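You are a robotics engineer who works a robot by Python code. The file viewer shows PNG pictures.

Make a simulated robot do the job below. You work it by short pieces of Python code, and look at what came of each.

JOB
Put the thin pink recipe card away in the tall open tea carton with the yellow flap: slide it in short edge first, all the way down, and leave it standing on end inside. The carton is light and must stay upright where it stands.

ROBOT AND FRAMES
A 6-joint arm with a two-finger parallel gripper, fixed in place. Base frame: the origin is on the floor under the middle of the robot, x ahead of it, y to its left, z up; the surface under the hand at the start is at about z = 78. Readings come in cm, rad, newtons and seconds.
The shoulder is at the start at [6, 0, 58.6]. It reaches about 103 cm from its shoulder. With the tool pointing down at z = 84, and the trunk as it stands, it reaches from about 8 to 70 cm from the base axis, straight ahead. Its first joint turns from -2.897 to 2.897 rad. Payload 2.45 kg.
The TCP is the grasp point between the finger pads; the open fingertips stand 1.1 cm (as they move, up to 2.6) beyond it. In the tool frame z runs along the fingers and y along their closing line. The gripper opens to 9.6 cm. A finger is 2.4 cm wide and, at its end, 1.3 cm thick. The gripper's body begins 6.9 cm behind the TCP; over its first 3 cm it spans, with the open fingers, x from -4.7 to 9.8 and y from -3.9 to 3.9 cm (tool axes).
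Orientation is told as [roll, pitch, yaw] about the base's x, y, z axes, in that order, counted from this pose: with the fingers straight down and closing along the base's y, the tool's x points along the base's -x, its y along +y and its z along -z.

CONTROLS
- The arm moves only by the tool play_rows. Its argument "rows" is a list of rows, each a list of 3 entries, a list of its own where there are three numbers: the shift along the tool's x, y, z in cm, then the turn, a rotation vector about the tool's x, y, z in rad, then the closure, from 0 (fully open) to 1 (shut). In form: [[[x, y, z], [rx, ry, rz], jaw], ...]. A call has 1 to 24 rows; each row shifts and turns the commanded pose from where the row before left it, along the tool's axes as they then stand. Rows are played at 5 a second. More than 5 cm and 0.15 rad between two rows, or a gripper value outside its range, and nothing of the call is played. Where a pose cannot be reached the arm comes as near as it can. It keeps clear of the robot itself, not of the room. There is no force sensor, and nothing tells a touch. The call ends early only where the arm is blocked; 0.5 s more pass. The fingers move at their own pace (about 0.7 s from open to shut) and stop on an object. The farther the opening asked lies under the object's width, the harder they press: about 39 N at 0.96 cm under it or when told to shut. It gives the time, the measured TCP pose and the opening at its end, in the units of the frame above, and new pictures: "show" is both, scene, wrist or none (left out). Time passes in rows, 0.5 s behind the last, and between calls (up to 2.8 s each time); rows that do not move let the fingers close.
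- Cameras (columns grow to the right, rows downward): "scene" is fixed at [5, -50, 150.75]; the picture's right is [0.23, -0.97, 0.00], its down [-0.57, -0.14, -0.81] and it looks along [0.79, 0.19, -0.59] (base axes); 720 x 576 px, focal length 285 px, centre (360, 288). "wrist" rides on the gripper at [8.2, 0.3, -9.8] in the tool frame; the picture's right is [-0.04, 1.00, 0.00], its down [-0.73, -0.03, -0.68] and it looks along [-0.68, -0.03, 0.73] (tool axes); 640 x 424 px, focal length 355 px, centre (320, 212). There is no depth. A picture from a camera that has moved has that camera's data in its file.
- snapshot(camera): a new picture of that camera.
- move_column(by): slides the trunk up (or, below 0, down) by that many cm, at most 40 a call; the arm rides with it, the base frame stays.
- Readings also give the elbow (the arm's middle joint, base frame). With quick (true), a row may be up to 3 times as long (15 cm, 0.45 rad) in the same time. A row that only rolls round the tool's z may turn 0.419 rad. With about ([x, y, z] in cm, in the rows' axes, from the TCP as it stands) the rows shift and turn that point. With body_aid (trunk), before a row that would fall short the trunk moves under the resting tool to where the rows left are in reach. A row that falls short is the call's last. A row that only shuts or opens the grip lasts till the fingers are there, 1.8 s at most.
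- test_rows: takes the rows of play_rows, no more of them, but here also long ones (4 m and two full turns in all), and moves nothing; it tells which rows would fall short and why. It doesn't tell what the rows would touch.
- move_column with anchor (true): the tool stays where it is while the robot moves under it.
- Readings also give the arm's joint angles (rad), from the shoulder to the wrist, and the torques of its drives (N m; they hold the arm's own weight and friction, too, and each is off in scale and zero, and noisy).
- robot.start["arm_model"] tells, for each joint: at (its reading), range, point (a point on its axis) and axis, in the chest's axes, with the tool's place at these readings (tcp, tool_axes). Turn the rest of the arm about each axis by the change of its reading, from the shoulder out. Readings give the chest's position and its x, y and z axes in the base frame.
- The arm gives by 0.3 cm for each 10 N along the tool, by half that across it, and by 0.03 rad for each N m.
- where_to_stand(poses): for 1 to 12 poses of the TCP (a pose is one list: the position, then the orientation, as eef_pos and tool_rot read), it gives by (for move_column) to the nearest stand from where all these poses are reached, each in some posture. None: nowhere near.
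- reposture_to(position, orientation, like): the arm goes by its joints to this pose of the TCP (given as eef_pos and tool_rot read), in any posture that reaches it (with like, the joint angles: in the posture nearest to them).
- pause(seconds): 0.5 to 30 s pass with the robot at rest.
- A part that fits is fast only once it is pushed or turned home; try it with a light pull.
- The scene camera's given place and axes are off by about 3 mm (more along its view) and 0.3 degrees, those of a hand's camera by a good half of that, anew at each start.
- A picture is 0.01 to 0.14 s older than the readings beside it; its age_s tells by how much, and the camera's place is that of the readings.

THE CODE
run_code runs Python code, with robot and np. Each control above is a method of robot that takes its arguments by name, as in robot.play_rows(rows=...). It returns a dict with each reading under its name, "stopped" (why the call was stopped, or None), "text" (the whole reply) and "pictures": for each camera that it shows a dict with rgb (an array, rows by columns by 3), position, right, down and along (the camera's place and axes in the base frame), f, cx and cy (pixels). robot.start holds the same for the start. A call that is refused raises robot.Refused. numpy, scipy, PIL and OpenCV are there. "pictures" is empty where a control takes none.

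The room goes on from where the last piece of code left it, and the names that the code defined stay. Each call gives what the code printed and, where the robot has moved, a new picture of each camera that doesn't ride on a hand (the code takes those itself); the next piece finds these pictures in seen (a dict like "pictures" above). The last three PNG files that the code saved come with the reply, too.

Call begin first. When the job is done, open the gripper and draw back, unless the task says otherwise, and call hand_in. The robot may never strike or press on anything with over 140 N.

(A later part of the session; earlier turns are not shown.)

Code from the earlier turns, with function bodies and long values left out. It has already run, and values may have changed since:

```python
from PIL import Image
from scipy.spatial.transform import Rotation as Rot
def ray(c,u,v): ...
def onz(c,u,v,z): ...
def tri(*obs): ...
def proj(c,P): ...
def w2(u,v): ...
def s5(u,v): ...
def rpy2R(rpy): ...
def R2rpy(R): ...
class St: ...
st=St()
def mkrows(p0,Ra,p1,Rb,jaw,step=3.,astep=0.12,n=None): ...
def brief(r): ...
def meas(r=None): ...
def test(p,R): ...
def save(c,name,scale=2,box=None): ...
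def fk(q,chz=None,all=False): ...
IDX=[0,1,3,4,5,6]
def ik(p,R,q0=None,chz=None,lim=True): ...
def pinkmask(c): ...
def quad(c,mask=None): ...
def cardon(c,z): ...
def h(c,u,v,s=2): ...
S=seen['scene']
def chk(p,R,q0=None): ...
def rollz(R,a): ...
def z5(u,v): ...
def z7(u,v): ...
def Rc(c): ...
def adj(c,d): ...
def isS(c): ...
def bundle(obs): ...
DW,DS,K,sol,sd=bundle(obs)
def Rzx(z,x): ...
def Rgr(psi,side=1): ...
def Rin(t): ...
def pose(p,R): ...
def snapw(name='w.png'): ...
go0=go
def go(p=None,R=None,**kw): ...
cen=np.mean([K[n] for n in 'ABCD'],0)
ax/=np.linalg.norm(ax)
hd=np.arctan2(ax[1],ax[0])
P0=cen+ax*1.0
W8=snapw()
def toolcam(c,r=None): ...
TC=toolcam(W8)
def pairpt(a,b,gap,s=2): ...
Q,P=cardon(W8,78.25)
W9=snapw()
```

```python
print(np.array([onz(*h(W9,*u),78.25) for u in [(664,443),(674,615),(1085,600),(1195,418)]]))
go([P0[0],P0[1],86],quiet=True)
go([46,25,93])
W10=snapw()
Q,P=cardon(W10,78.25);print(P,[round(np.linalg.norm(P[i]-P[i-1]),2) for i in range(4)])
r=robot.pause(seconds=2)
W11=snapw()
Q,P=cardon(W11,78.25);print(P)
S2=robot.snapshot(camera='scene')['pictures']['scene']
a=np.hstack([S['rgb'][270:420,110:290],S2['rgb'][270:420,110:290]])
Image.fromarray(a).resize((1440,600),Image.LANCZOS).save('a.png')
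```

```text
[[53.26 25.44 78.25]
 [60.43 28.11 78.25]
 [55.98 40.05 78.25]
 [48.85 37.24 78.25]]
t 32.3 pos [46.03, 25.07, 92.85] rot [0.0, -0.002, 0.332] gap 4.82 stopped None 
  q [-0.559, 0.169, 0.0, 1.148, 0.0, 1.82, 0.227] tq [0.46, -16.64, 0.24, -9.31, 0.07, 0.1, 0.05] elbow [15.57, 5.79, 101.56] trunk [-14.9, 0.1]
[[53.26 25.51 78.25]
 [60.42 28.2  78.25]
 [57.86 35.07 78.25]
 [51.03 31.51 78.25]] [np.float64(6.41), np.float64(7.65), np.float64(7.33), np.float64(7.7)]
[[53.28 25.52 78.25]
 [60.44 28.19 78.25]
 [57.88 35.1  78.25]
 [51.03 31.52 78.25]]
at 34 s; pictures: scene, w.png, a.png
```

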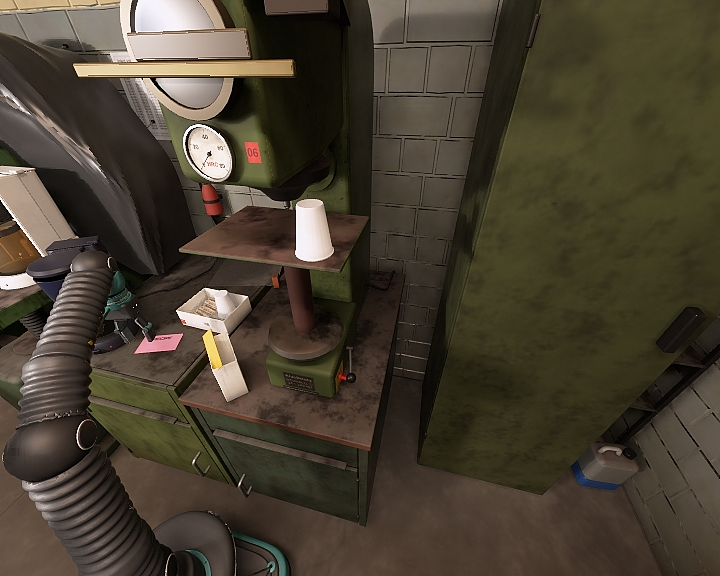

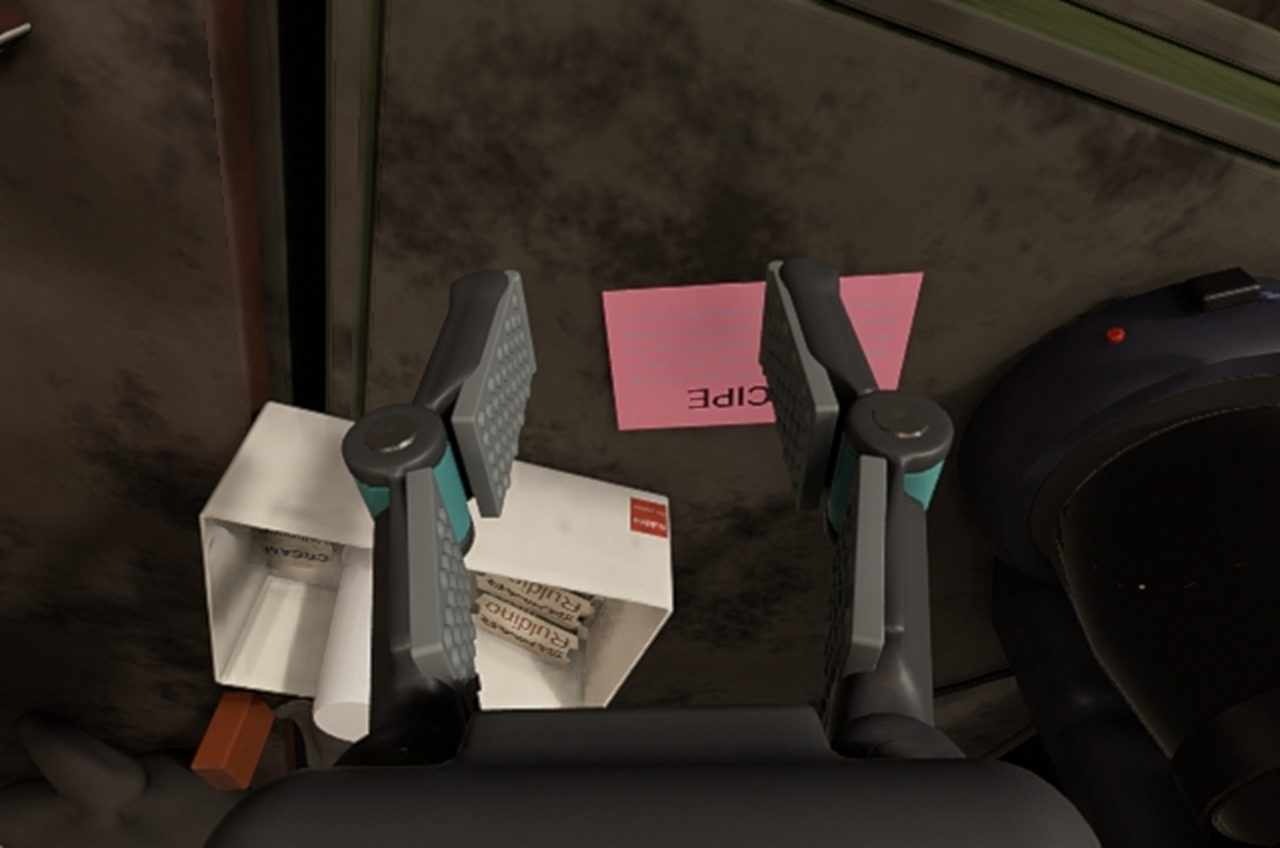

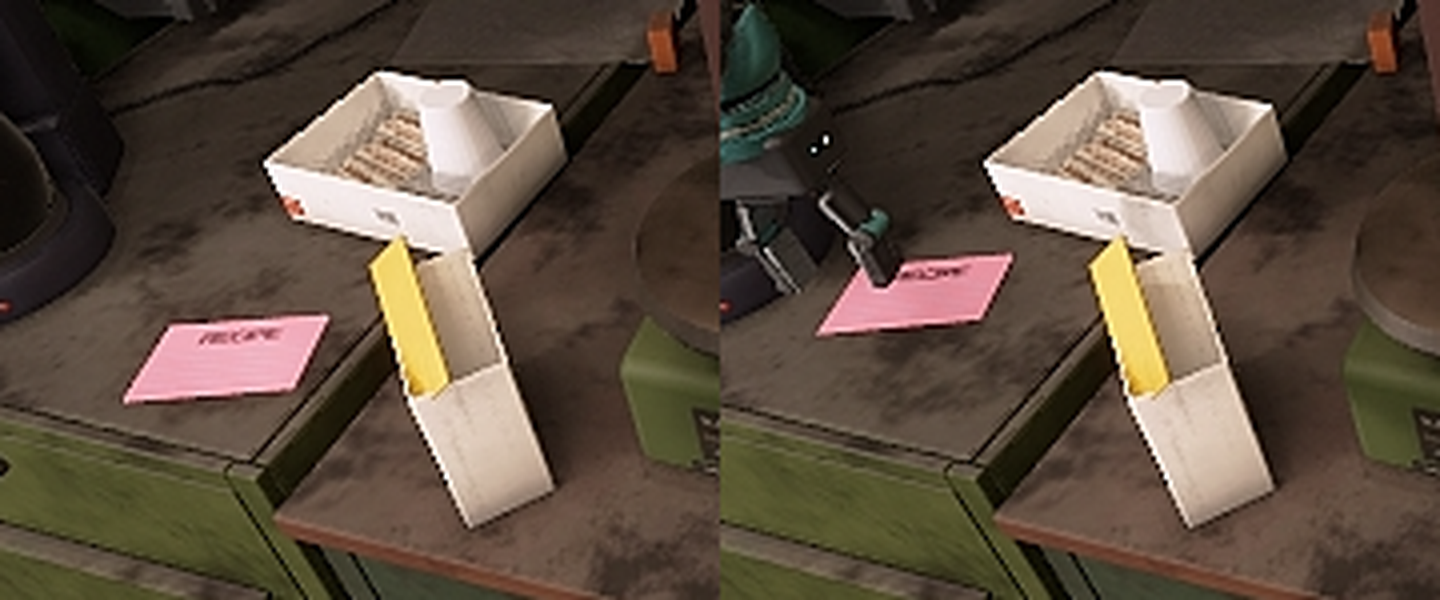

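```python
for z in (100,105,110): print(z,[onz(S,*u,z) for u in [(27,270),(57,262),(88,255),(75,268)]])
print([onz(*h(W11,*u),80) for u in [(960,440),(1000,370),(1100,310),(990,540)]])
Cn=np.array([onz(*h(W11,*u),78.25) for u in [(603,292),(619,430),(924,272)]]);print(Cn)
ax=Cn[0]-Cn[2];ax/=np.linalg.norm(ax);cen=(Cn[1]+Cn[2])/2;hd=np.arctan2(ax[1],ax[0]);print(cen,np.degrees(hd))
P0=cen+ax*1.0
go([P0[0]-3,P0[1]-1,88],rpy2R([0,0,hd+np.pi/2]),quiet=True)
go([P0[0],P0[1],83],step=2)
W12=snapw()
```

```text
100 [array([ 57.11,  75.67, 100.  ]), array([ 63.39,  71.5 , 100.  ]), array([ 69.75,  65.88, 100.  ]), array([ 61.77,  61.49, 100.  ])]
105 [array([ 51.98,  63.29, 105.  ]), array([ 57.64,  59.53, 105.  ]), array([ 63.37,  54.47, 105.  ]), array([ 56.18,  50.51, 105.  ])]
110 [array([ 46.84,  50.91, 110.  ]), array([ 51.88,  47.56, 110.  ]), array([ 56.99,  43.05, 110.  ]), array([ 50.58,  39.52, 110.  ])]
[array([55.11, 42.67, 80.  ]), array([51.16, 41.92, 80.  ]), array([47.55, 43.78, 80.  ]), array([60.95, 48.36, 80.  ])]
[[53.31 25.57 78.25]
 [60.49 28.24 78.25]
 [48.79 37.48 78.25]]
[54.64 32.86 78.25] -69.23258758940655
t 36.6 pos [55.16, 32.11, 82.72] rot [-0.002, -0.001, 0.365] gap 4.82 stopped None 
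  q [-0.579, 0.422, 0.0, 1.061, -0.003, 1.658, 0.215] tq [0.58, -23.73, 0.3, -9.91, -0.01, -0.07, 0.07] elbow [23.07, 11.21, 97.64] trunk [-14.9, 0.1]
at 37 s; pictures: scene, w.png
```

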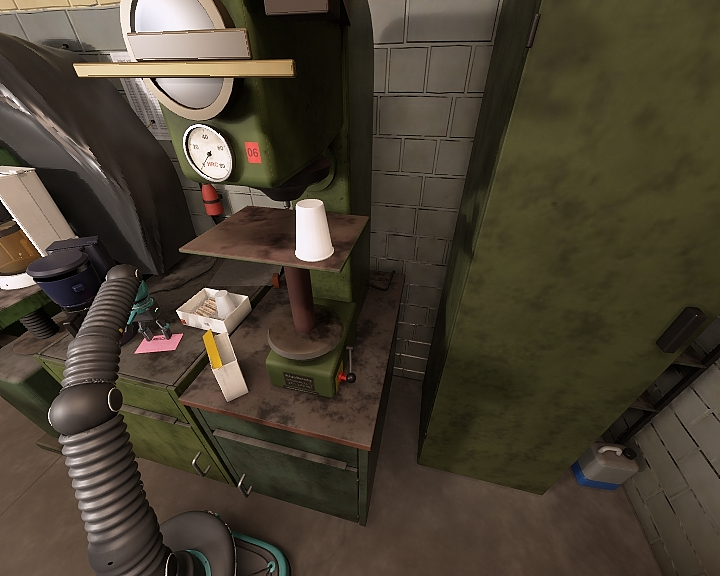

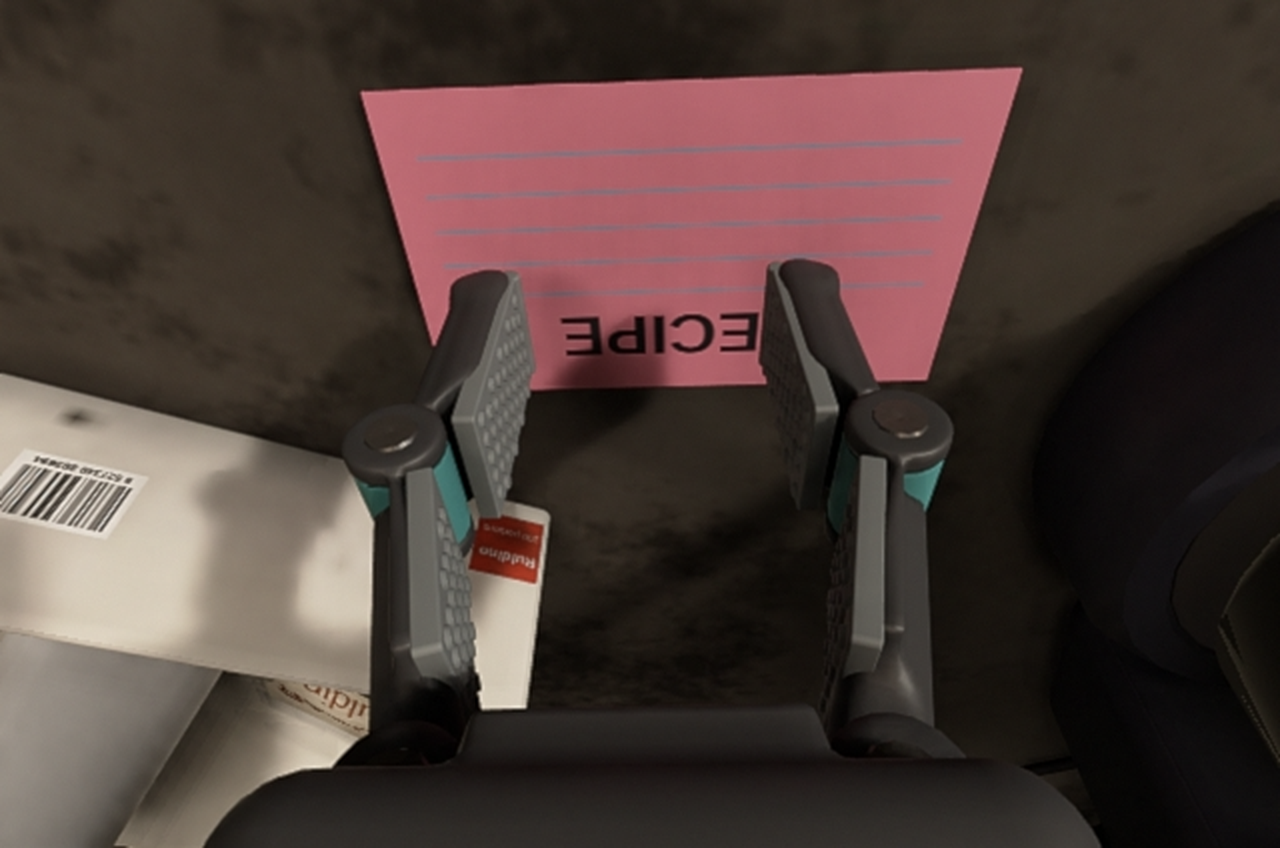

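```python
def Jv(q):
    J=np.zeros((6,7));P,R=fk(q)
    for i in IDX:
        d=np.array(q,float);d[i]+=1e-4;P2,R2=fk(d);J[:3,i]=(P2-P)/1e-4/100;J[3:,i]=Rot.from_matrix(R2@R.T).as_rotvec()/1e-4
    return J
print(Jv(st.last['joint angles'])[2])
for z in (82,81.3,81.0): r=go([P0[0],P0[1],z],quiet=True);print(z,r['eef_pos'],r['joint torques'])
t0=np.array(r['joint torques'])
for z in np.arange(80.85,80.0,-0.15):
    r=go([P0[0],P0[1],z],quiet=True);t=np.array(r['joint torques']);jz=Jv(r['joint angles'])[2]
    F=-(t-t0)[[1,3]]@jz[[1,3]]/(jz[[1,3]]@jz[[1,3]])
    print(round(z,2),r['eef_pos'],r['tool_rot'],r['finger_gap'],r['joint torques'],'F',round(F,1),'fkz',round(fk(r['joint angles'])[0][2],2))
    if abs(F)>3: break
W13=snapw()
```

```text
[-0.   -0.59  0.   -0.38 -0.   -0.   -0.  ]
82 [55.03, 31.86, 81.84] [0.08, -22.6, 0.12, -10.16, -0.05, -0.05, 0.13]
81.3 [55.06, 31.9, 81.16] [-0.09, -22.96, 0.07, -9.98, 0.0, -0.08, 0.09]
81.0 [55.12, 31.98, 80.98] [0.26, -23.29, 0.1, -9.98, 0.0, -0.07, 0.08]
80.85 [55.07, 32.01, 80.8] [-0.002, -0.003, 0.363] 4.82 [0.32, -22.61, 0.15, -10.18, -0.03, -0.07, 0.09] F 0.7 fkz 80.89
80.7 [55.11, 32.0, 80.66] [-0.001, -0.004, 0.363] 4.82 [-0.68, -21.31, 0.16, -9.01, 0.13, -0.12, 0.1] F 3.1 fkz 80.71
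at 40 s; pictures: scene, w.png
```

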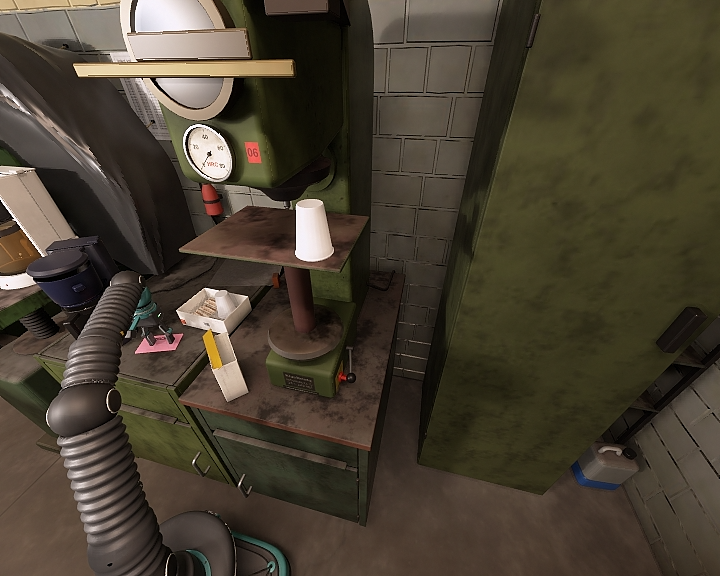

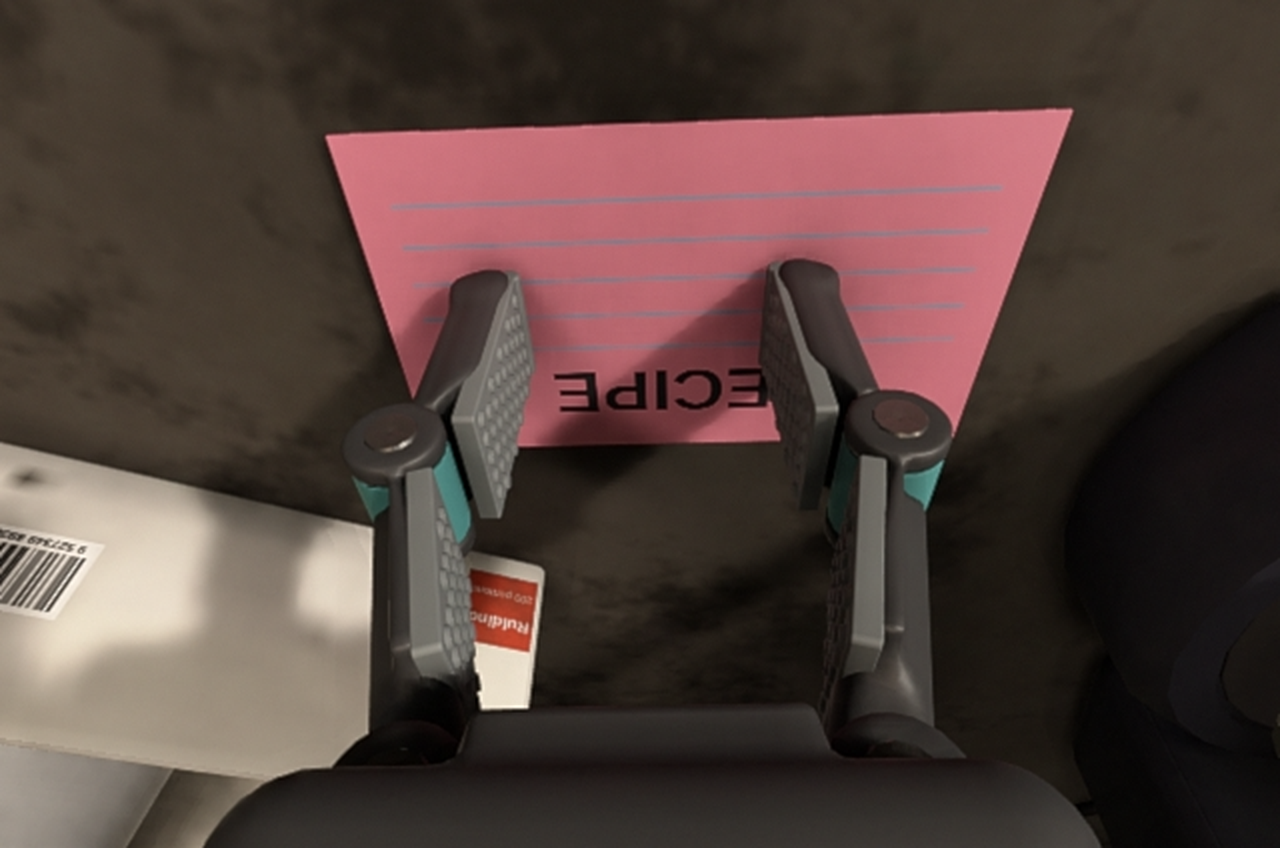

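```python
r=go([P0[0],P0[1],80.58])
yaw0=hd+np.pi/2
PE=np.array([45.3,26.5,80.58]);PS=st.p.copy();yawE=np.radians(45)
def slide(f): return go(PS+(PE-PS)*f,rpy2R([0,0,yaw0+(yawE-yaw0)*f]),step=0.4,astep=0.03)
slide(0.25)
W14=snapw()
```

```text
t 40.0 pos [55.1, 32.03, 80.65] rot [-0.001, -0.004, 0.363] gap 4.82 stopped None 
  q [-0.578, 0.41, 0.0, 1.138, -0.002, 1.592, 0.215] tq [0.19, -20.37, 0.15, -7.63, 0.09, 0.09, 0.06] elbow [22.77, 11.02, 97.98] trunk [-14.9, 0.1]
t 41.8 pos [52.49, 30.64, 80.72] rot [0.0, -0.003, 0.469] gap 4.81 stopped None 
  q [-0.581, 0.33, 0.0, 1.257, 0.0, 1.552, 0.113] tq [0.56, -18.78, -0.08, -7.77, 0.03, 0.28, 0.06] elbow [20.34, 9.31, 99.15] trunk [-14.9, 0.1]
at 42 s; pictures: scene, w.png
```

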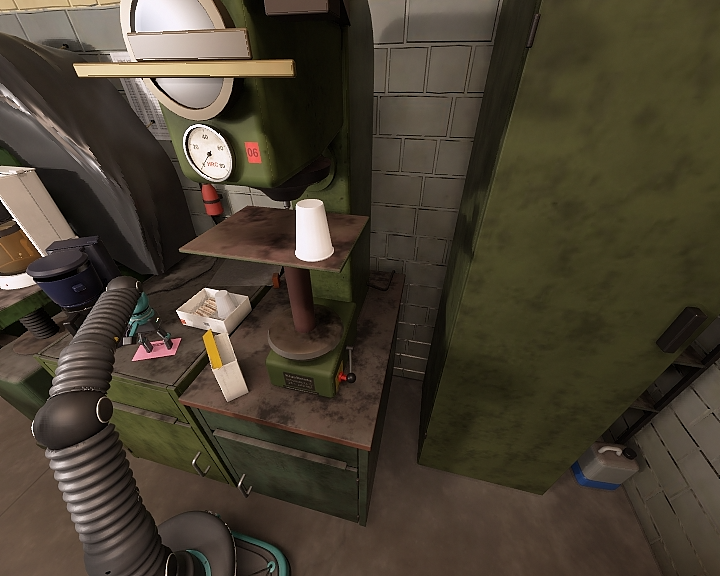

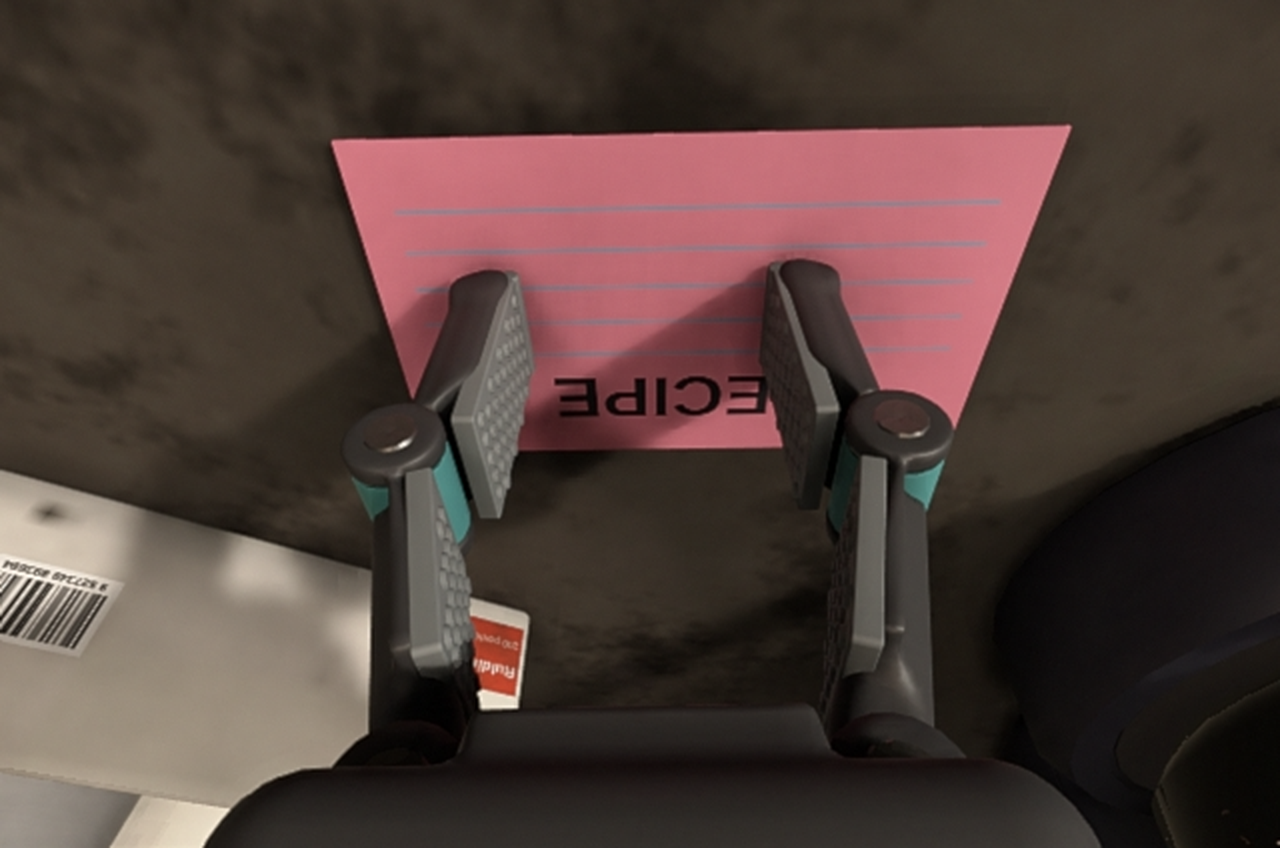

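```python
slide(0.5)
W14=snapw('w1.png')
slide(0.75)
W15=snapw('w2.png')
```

```text
t 43.6 pos [50.29, 29.25, 80.7] rot [0.0, -0.002, 0.572] gap 4.78 stopped None 
  q [-0.583, 0.257, 0.0, 1.36, 0.002, 1.524, 0.01] tq [0.16, -17.01, 0.24, -7.13, 0.18, 0.4, 0.02] elbow [17.89, 7.98, 100.52] trunk [-14.9, 0.1]
t 45.3 pos [47.82, 27.97, 80.75] rot [0.003, 0.003, 0.675] gap 4.82 stopped None 
  q [-0.588, 0.188, 0.0, 1.45, 0.002, 1.503, -0.091] tq [0.99, -15.46, 0.21, -7.19, -0.04, 0.45, 0.04] elbow [16.03, 6.44, 101.37] trunk [-14.9, 0.1]
at 45 s; pictures: scene, w1.png, w2.png
```

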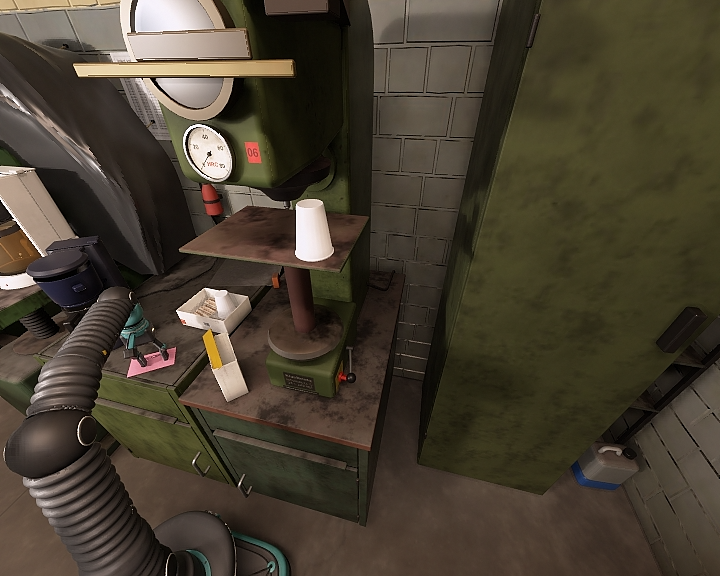

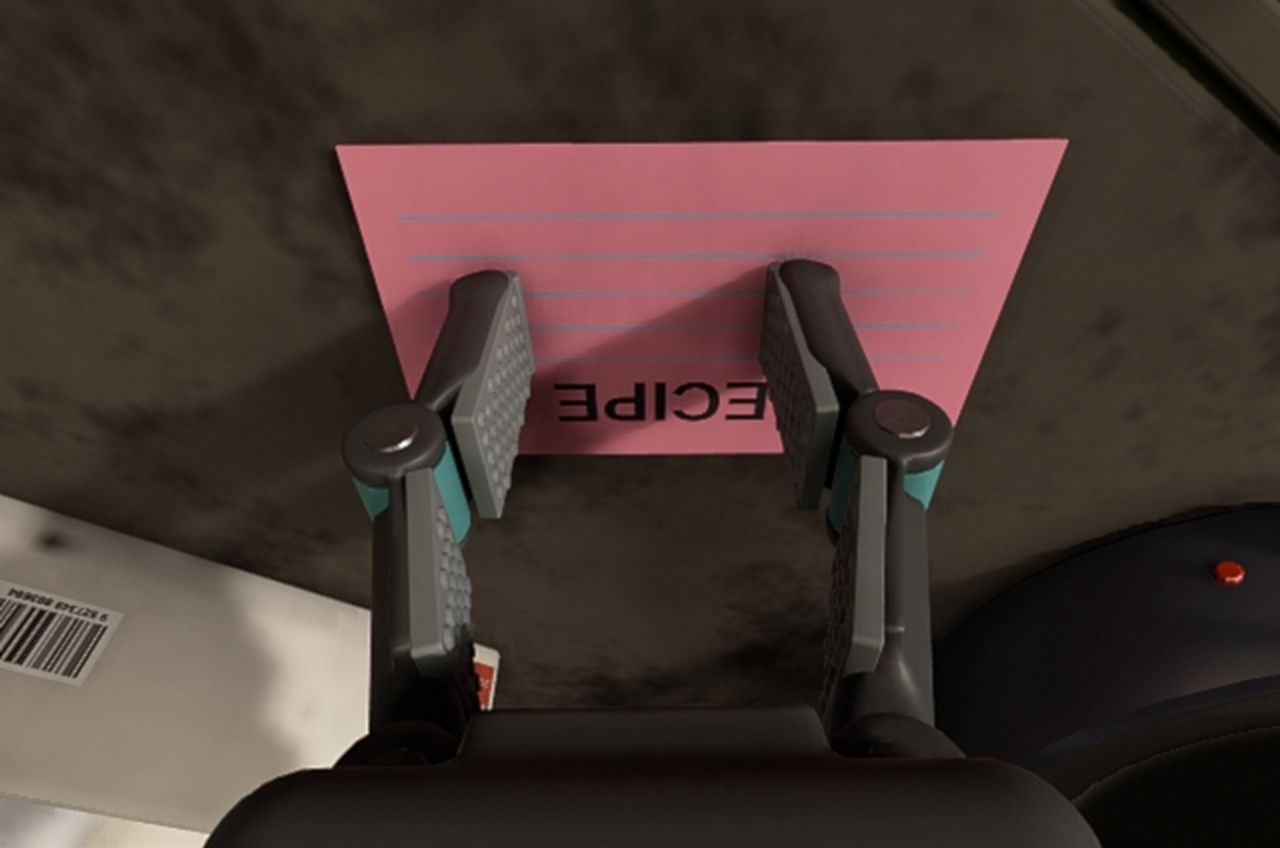

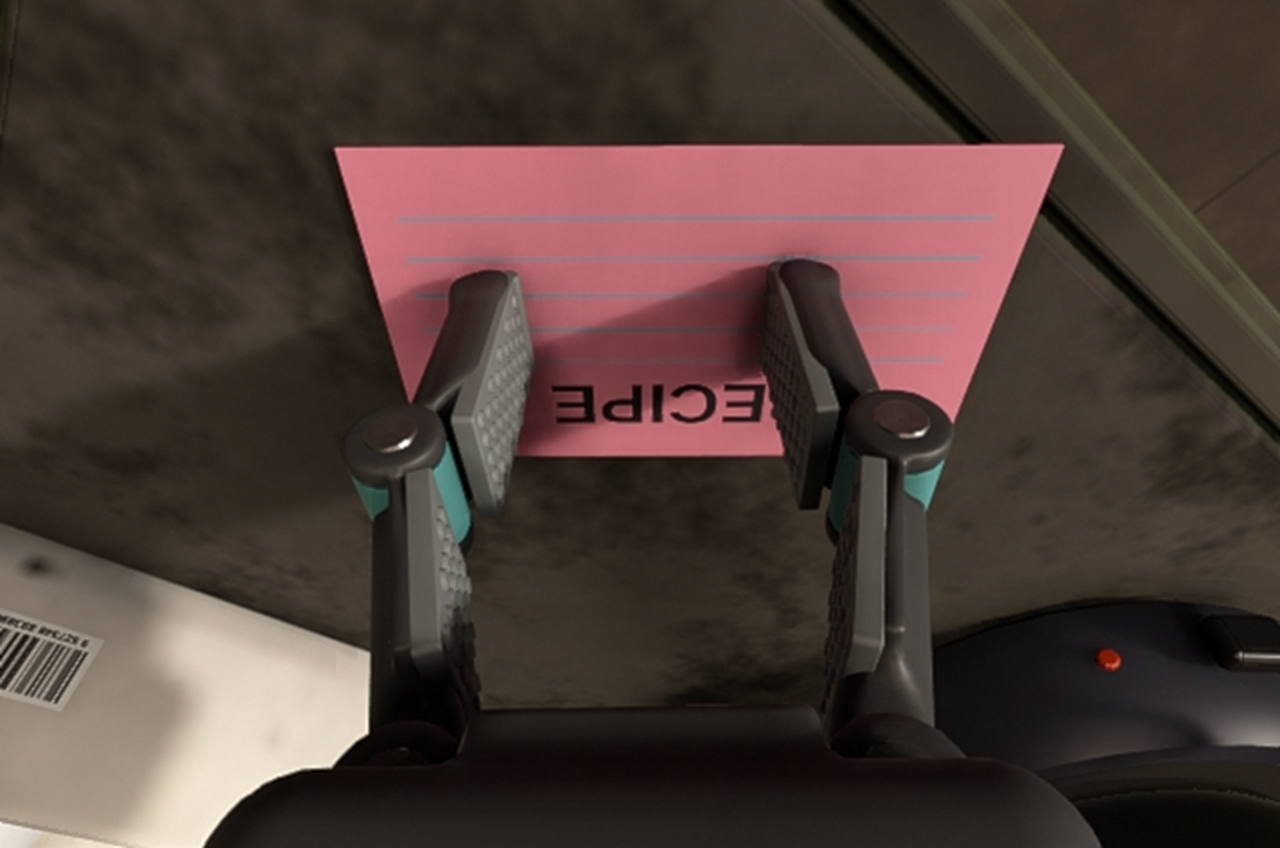

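```python
def card2(c,a,b,z=78.25):
    A=onz(*h(c,*a),z);D=onz(*h(c,*b),z);ax=(A-D)/np.linalg.norm(A-D);n=np.array([-ax[1],ax[0],0])
    print('A',A,'D',D,'len',np.linalg.norm(A-D).round(2),'hd',np.degrees(np.arctan2(ax[1],ax[0])).round(1),'cen',(A+D)/2+n*3.81)
    return A,D,ax,n
card2(W15,(334,147),(1064,144))
for u in [(940,0),(1280,355),(1110,175),(995,0),(1280,295),(850,0),(1280,435)]: print(u,onz(*h(W15,*u),78.1),onz(*h(W15,*u),75.5))
PE=np.array([45.0,26.5,80.58])
slide(1.0)
W16=snapw('w2.png')
```

```text
A [48.3  21.39 78.25] D [40.69 31.57 78.25] len 12.71 hd -53.2 cen [47.55 28.76 78.25]
(940, 0) [40.58 28.08 78.1 ] [40.44 29.19 75.5 ]
(1280, 355) [40.45 39.81 78.1 ] [40.28 43.35 75.5 ]
(1110, 175) [40.5  32.87 78.1 ] [40.35 34.97 75.5 ]
(995, 0) [40.07 28.77 78.1 ] [39.83 30.01 75.5 ]
(1280, 295) [39.77 38.12 78.1 ] [39.46 41.31 75.5 ]
(850, 0) [41.41 26.96 78.1 ] [41.45 27.83 75.5 ]
(1280, 435) [41.52 42.47 78.1 ] [41.57 46.56 75.5 ]
t 47.2 pos [44.99, 26.52, 80.67] rot [-0.001, -0.004, 0.79] gap 4.75 stopped None 
  q [-0.597, 0.11, 0.0, 1.55, 0.0, 1.478, -0.194] tq [0.44, -12.83, 0.14, -7.29, 0.06, 0.31, -0.03] elbow [12.98, 4.41, 102.23] trunk [-14.9, 0.1]
at 47 s; pictures: scene, w2.png
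```

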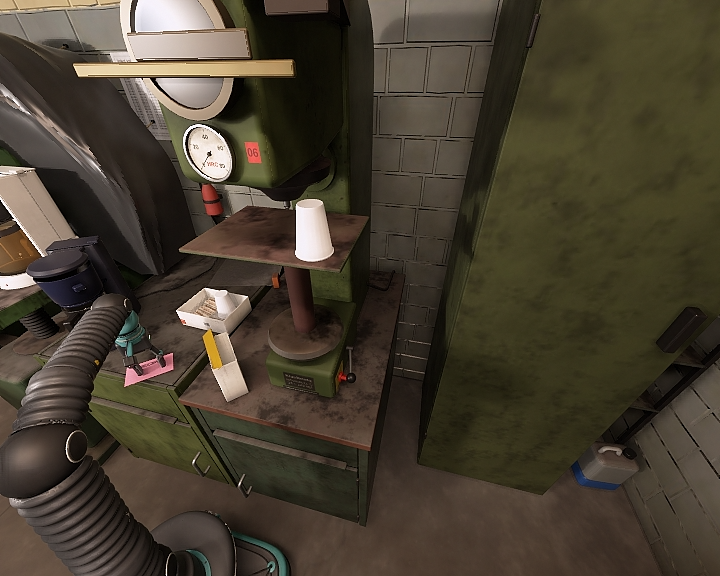

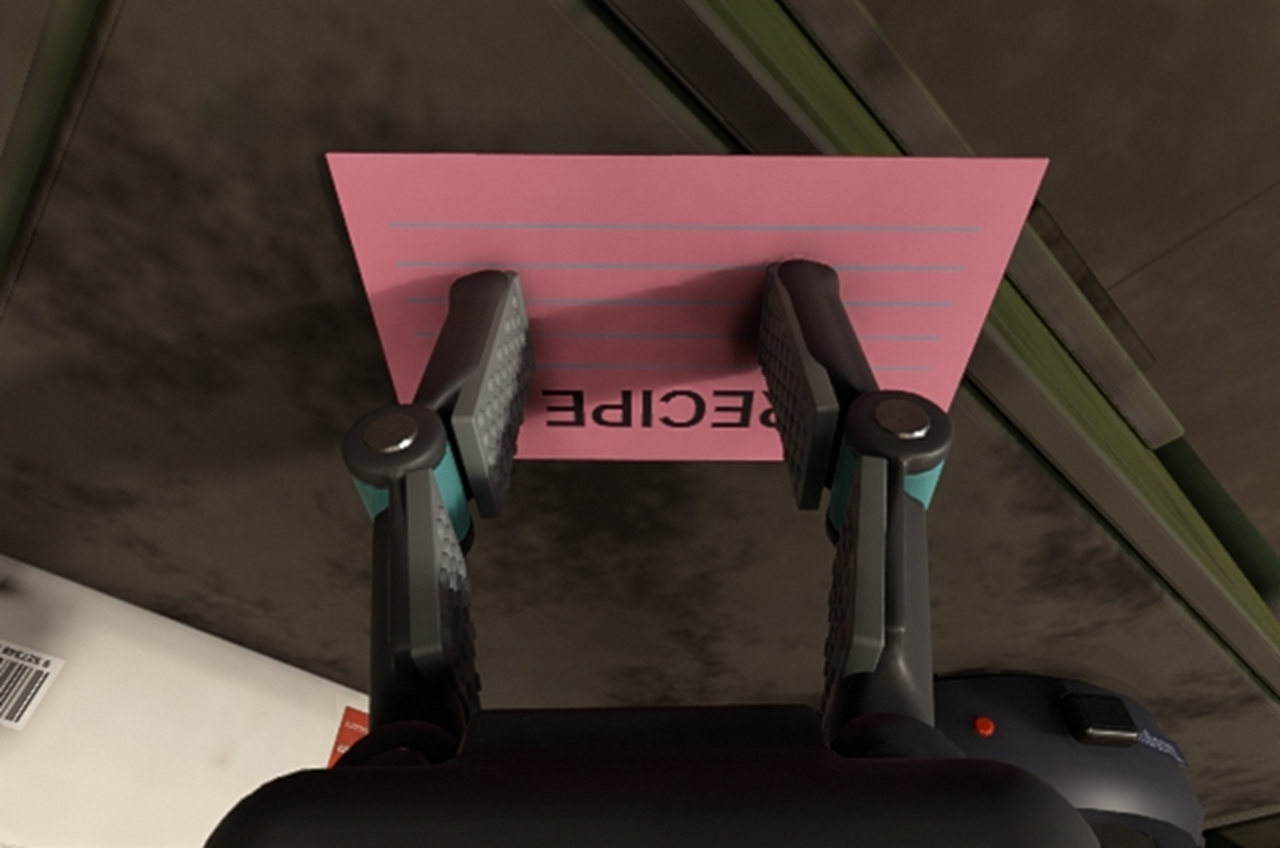

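```python
card2(W16,(326,153),(1049,158))
go(st.p+[-0.9,0,0],step=0.3)
go(st.p+[0,0,0.6],step=0.15,quiet=True)
go(st.p+[0,0,3],step=1,quiet=True)
W17=snapw('w1.png')
go([37,26,92],rpy2R([0,0,0.4]),jaw=0)
W18=snapw('w2.png')
Q,P=cardon(W18,78.25);print(P,[round(np.linalg.norm(P[i]-P[i-1]),2) for i in range(4)])
```

```text
A [46.29 20.09 78.25] D [37.79 29.35 78.25] len 12.57 hd -47.4 cen [44.85 27.3  78.25]
t 48.1 pos [44.1, 26.5, 80.61] rot [-0.003, -0.004, 0.79] gap 4.82 stopped None 
  q [-0.607, 0.093, 0.0, 1.573, -0.002, 1.473, -0.183] tq [-0.37, -12.54, 0.05, -7.24, 0.39, 0.3, 0.13] elbow [12.21, 4.67, 102.51] trunk [-14.9, 0.1]
t 51.9 pos [37.07, 25.93, 91.82] rot [0.0, 0.001, 0.401] gap 9.6 stopped None 
  q [-0.696, -0.01, 0.0, 1.395, 0.0, 1.759, 0.297] tq [0.88, -11.5, 0.2, -9.88, 0.06, 0.08, 0.03] elbow [8.87, 2.23, 103.06] trunk [-14.9, 0.1]
[[45.4  19.91 78.25]
 [51.09 25.09 78.25]
 [42.43 34.48 78.25]
 [36.88 29.28 78.25]] [np.float64(12.67), np.float64(7.68), np.float64(12.78), np.float64(7.6)]
at 52 s; pictures: scene, w1.png, w2.png
```

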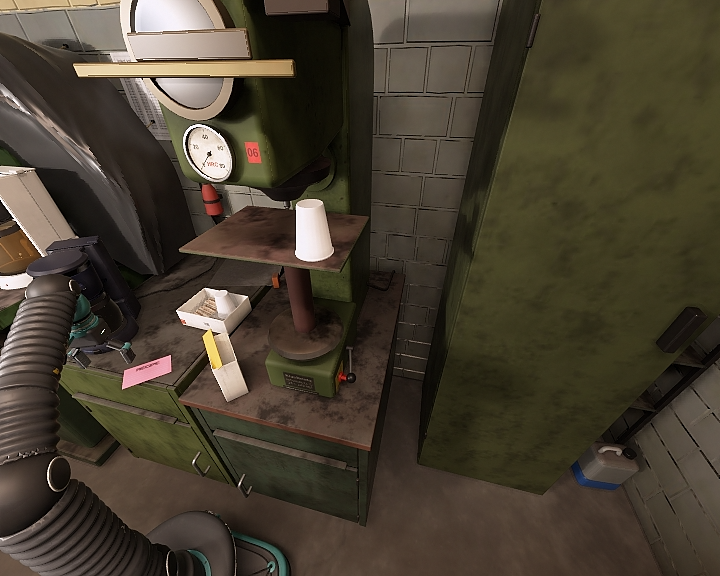

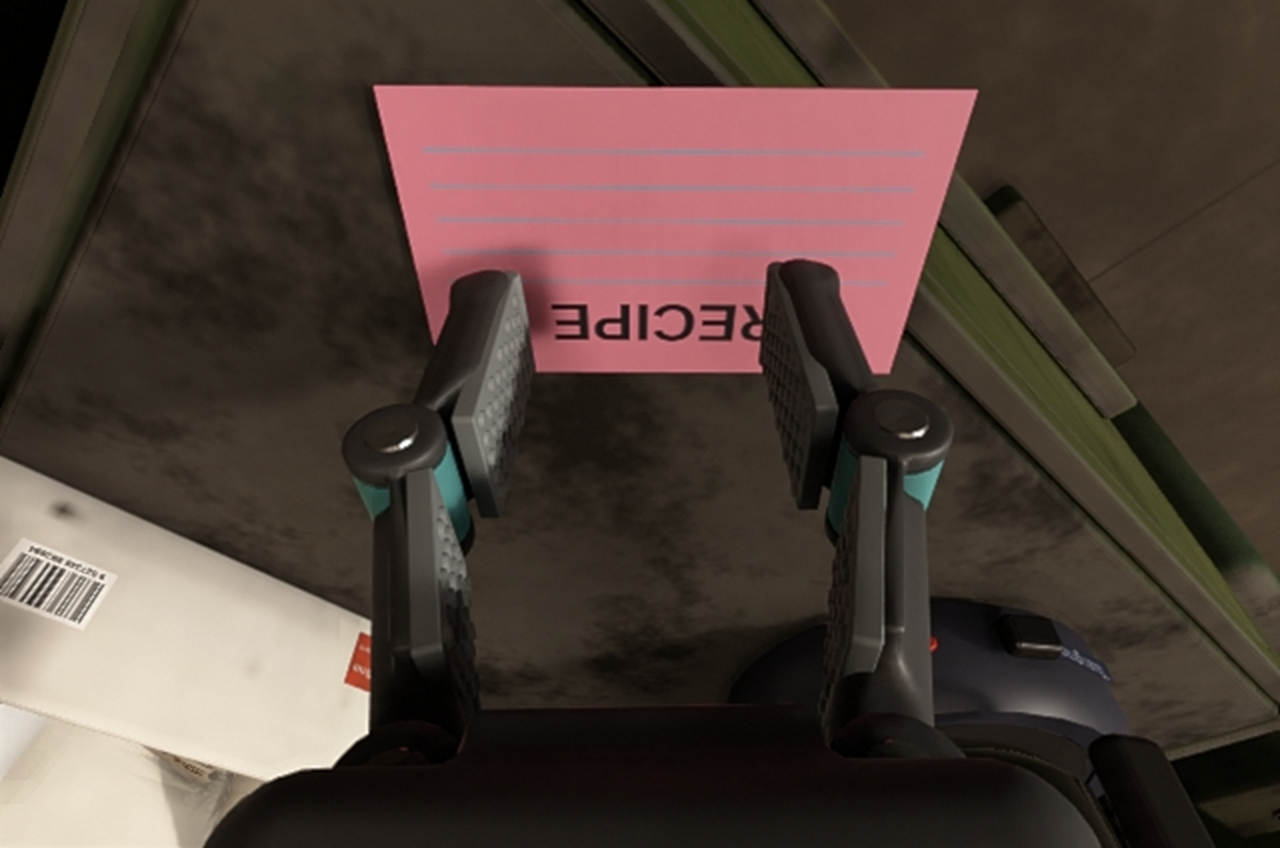

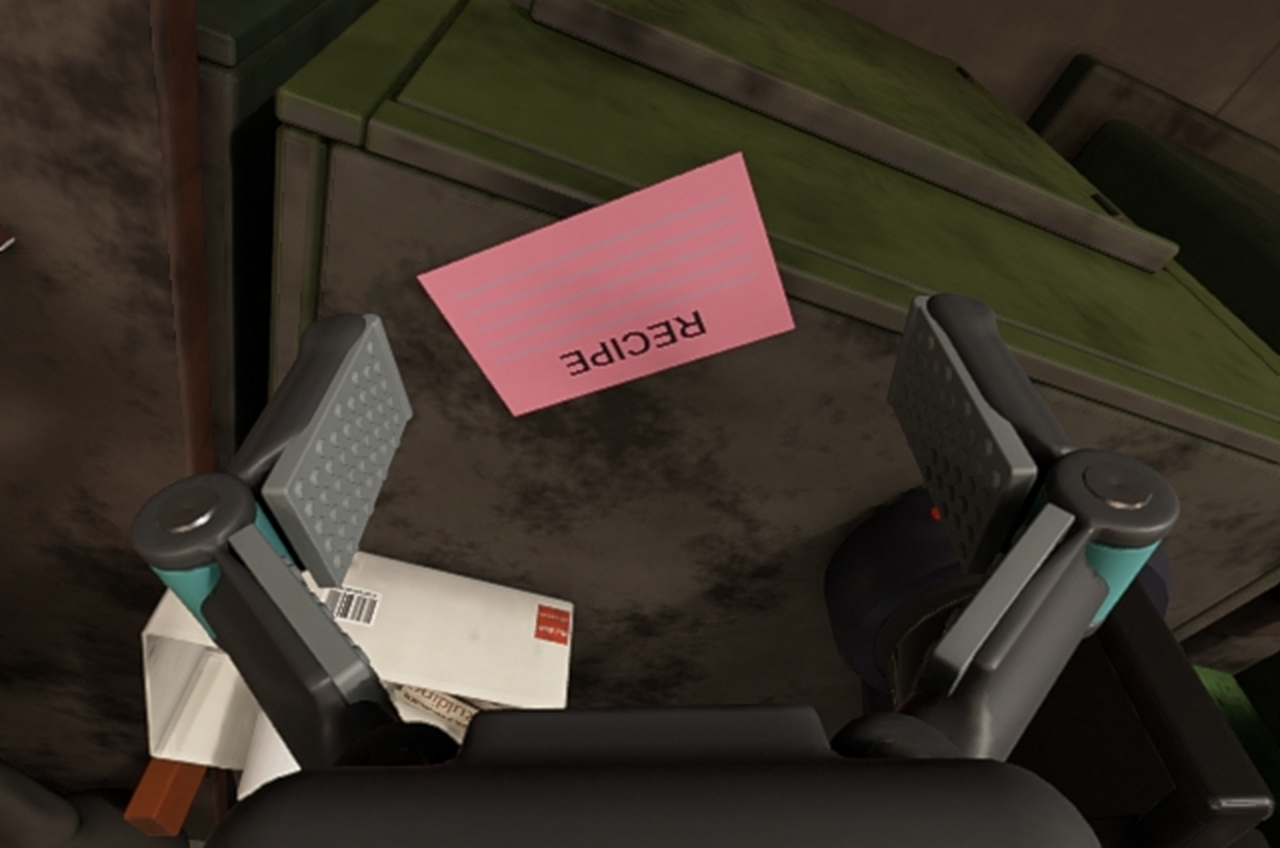

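```python
CP=P.copy();D=CP[3];ax=(CP[0]-CP[3]+CP[1]-CP[2]);ax/=np.linalg.norm(ax);nn=np.array([-ax[1],ax[0],0])
hd=np.degrees(np.arctan2(ax[1],ax[0]));beta=38;psi=hd+beta;RG=Rgr(psi)
tip=D+1.15*ax+2.2*nn;PG=tip-2.6*RG[:,2];PG[2]=78.28
print(hd,psi,tip,PG)
PP=PG-6*RG[:,2]
for chz in (61.4,55,50,46.6):
    for q0 in ([-1.2,-0.2,0,2.3,-1.9,1.4,-2.4],[-1.2,-0.2,0,2.3,1.2,-1.4,0.7]):
        for PX in (PP,PG):
            print(chz,*ik(PX,RG,q0,chz))
for q0 in ([0.5,-0.14,0,1.3,0.75,1.67,2.0],[0.5,-0.14,0,1.3,-2.4,-1.67,-1.1]):
    for PX,t in (([45,-4.5,106],48),([45,-4.5,94],38),([36,15,104],48)): print(*ik(np.array(PX),Rin(t),q0,61.4))
```

```text
-47.50146033182002 -9.50146033182002 [39.28 29.92 78.25] [36.71 30.35 78.28]
61.4 [-1.48  0.03  0.    2.33 -1.51  1.63 -2.35] 2.0876137019858393e-14
61.4 [-1.31  0.03  0.    2.33 -1.64  1.51 -2.35] 4.1314048331150466e-14
61.4 [-1.48  0.03  0.    2.33  1.63 -1.63  0.8 ] 2.940525909319218e-14
61.4 [-1.31  0.03  0.    2.33  1.5  -1.51  0.8 ] 3.6478990978628065e-14
55 [-1.48 -0.07  0.    2.24 -1.53  1.64 -2.54] 3.013790787317238e-14
55 [-1.31 -0.07  0.    2.24 -1.62  1.49 -2.54] 5.705493720478445e-14
55 [-1.48 -0.07  0.    2.24  1.62 -1.64  0.6 ] 3.409234331708262e-14
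55 [-1.31 -0.07  0.    2.24  1.52 -1.49  0.61] 4.45126273186577e-14
50 [-1.48 -0.12  0.    2.15 -1.54  1.64 -2.68] 1.0679158885541088e-12
50 [-1.31 -0.12  0.    2.15 -1.61  1.49 -2.68] 3.5543982677423775e-11
50 [-1.48 -0.12  0.    2.15  1.61 -1.64  0.46] 6.927141181151612e-12
50 [-1.31 -0.12  0.    2.15  1.53 -1.49  0.46] 1.7034075826019958e-13
46.6 [-1.48 -0.15  0.    2.09 -1.54  1.64 -2.77] 1.4786648267941116e-10
46.6 [-1.31 -0.15  0.    2.08 -1.6   1.48 -2.77] 3.707776771882475e-14
46.6 [-1.48 -0.15  0.    2.09  1.6  -1.64  0.37] 1.9470333806367405e-14
46.6 [-1.31 -0.15  0.    2.08  1.54 -1.48  0.37] 3.554029104266806e-12
[ 0.53 -0.15  0.    1.35  0.81  1.65  2.01] 2.3321613111452927e-14
[ 0.45 -0.21  0.    1.66  0.63  1.47  1.91] 3.7052699266166843e-13
[-0.17 -0.46  0.    1.64  0.47  1.26  2.55] 2.5662554070356758e-14
[ 0.53 -0.15  0.    1.35 -2.33 -1.65 -1.13] 1.9176070040544252e-14
[ 0.45 -0.21  0.    1.66 -2.52 -1.47 -1.24] 1.621311620522982e-13
[-0.17 -0.46  0.    1.64 -2.67 -1.26 -0.6 ] 3.94622259485849e-11
at 52 s; pictures: none, as the robot has not moved
```

```python
def jpath(q1,n=None,verbose=True):
    q0,_=ik(st.p,st.R);q1=np.array(q1,float)
    n=n or int(np.ceil(np.abs(q1-q0).max()/0.1))
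    out=[]
    for i in range(1,n+1):
        P_,R_,pts=fk(q0+(q1-q0)*i/n,all=True);out.append((P_,R_))
        if verbose and (i%3==0 or i==n): print(i,'tcp',P_,'cam',P_+R_@[8.4,0,-9.9],'wrist',pts[5],'elb',pts[3])
    return out
def playpath(path,jaw=None,step=3.5,astep=0.14,quiet=False):
    jaw=st.jaw if jaw is None else jaw
    rows=[];poses=[];p,R=st.p,st.R
    for P_,R_ in path:
        rr=mkrows(p,R,P_,R_,jaw,step,astep)
        for row in rr:
            p=p+R@row[0];R=R@Rot.from_rotvec(row[1]).as_matrix();rows.append(row);poses.append((p,R))
    for i in range(0,len(rows),24):
        ch=rows[i:i+24]
        t=robot.test_rows(rows=ch)['text']
        if 'every row is in reach' not in t: print(t); raise RuntimeError('not in reach')
        r=robot.play_rows(rows=ch);st.last=r;st.jaw=jaw
        if r['stopped'] or 'out of reach' in r['text']:
            print(r['text']);st.p,st.R=meas(r);raise RuntimeError('stopped')
        st.p,st.R=poses[min(i+23,len(rows)-1)]
    if not quiet: brief(r)
    return r
go([30,27,92],quiet=True)
PH=PP+[-2,0,10]
q1,e=ik(PH,RG,[-1.48,0,0,2.3,-1.5,1.6,-2.4]);print(q1,e)
path=jpath(q1)
```

```text
[-1.54 -0.11  0.    2.18 -1.51  1.69 -2.64] 9.016771513540027e-11
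3 tcp [30.2  26.08 89.8 ] cam [23.26 21.76 99.88] wrist [ 28.53  29.1  111.69] elb [  5.39  -0.63 103.2 ]
6 tcp [30.48 25.23 88.09] cam [24.9  20.49 98.81] wrist [ 26.79  30.98 109.17] elb [  5.44  -0.64 103.2 ]
9 tcp [30.84 24.55 86.89] cam [26.85 20.33 98.5 ] wrist [ 24.82  32.6  106.63] elb [  5.49  -0.65 103.2 ]
12 tcp [31.24 24.17 86.16] cam [28.67 21.52 98.61] wrist [ 22.64  33.96 104.08] elb [  5.55  -0.66 103.2 ]
15 tcp [31.61 24.15 85.85] cam [29.92 24.02 98.73] wrist [ 20.31  35.01 101.52] elb [  5.6   -0.66 103.2 ]
18 tcp [31.85 24.58 85.91] cam [30.24 27.54 98.45] wrist [17.85 35.74 98.97] elb [  5.65  -0.65 103.2 ]
21 tcp [31.86 25.46 86.26] cam [29.43 31.56 97.46] wrist [15.32 36.13 96.44] elb [  5.7   -0.65 103.2 ]
24 tcp [31.53 26.8  86.8 ] cam [27.52 35.48 95.58] wrist [12.77 36.19 93.94] elb [  5.75  -0.64 103.2 ]
27 tcp [30.73 28.55 87.44] cam [24.75 38.72 92.85] wrist [10.22 35.9  91.48] elb [  5.79  -0.63 103.2 ]
30 tcp [29.38 30.6  88.08] cam [21.52 40.84 89.48] wrist [ 7.74 35.28 89.07] elb [  5.84  -0.61 103.21]
31 tcp [28.79 31.34 88.28] cam [20.42 41.26 88.28] wrist [ 6.94 34.99 88.28] elb [  5.85  -0.6  103.21]
at 53 s; pictures: scene
```

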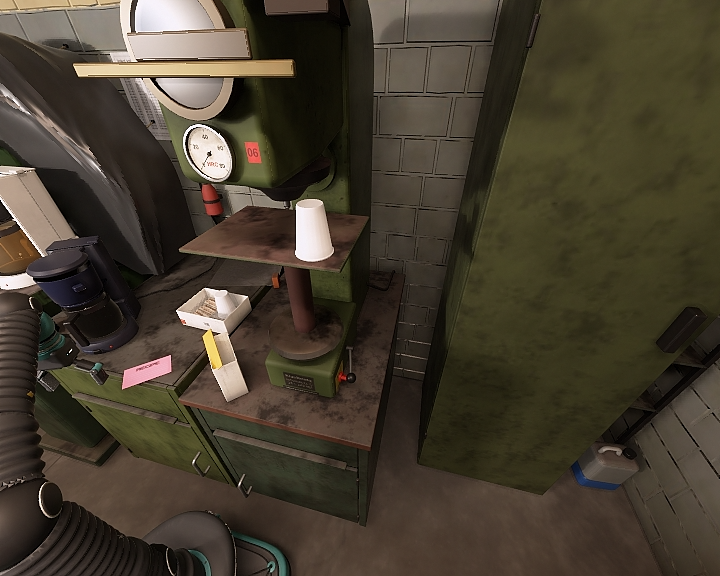

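```python
playpath(path,jaw=1.0)
go(PH,RG)
W19=snapw()
```

```text
t 59.9 pos [28.97, 31.36, 88.16] rot [1.569, -0.007, -1.736] gap 0.02 stopped None 
  q [-1.543, -0.11, 0.0, 2.18, -1.504, 1.689, -2.642] tq [0.94, -9.26, 0.12, -9.19, -1.35, 0.65, 0.07] elbow [6.04, -0.56, 103.27] trunk [-14.9, 0.1]
t 60.2 pos [28.99, 31.35, 88.15] rot [1.569, -0.005, -1.736] gap 0.02 stopped None 
  q [-1.543, -0.11, 0.0, 2.182, -1.503, 1.689, -2.641] tq [0.59, -9.46, -0.03, -9.53, -1.23, 0.69, 0.13] elbow [6.04, -0.56, 103.27] trunk [-14.9, 0.1]
at 60 s; pictures: scene, w.png
```

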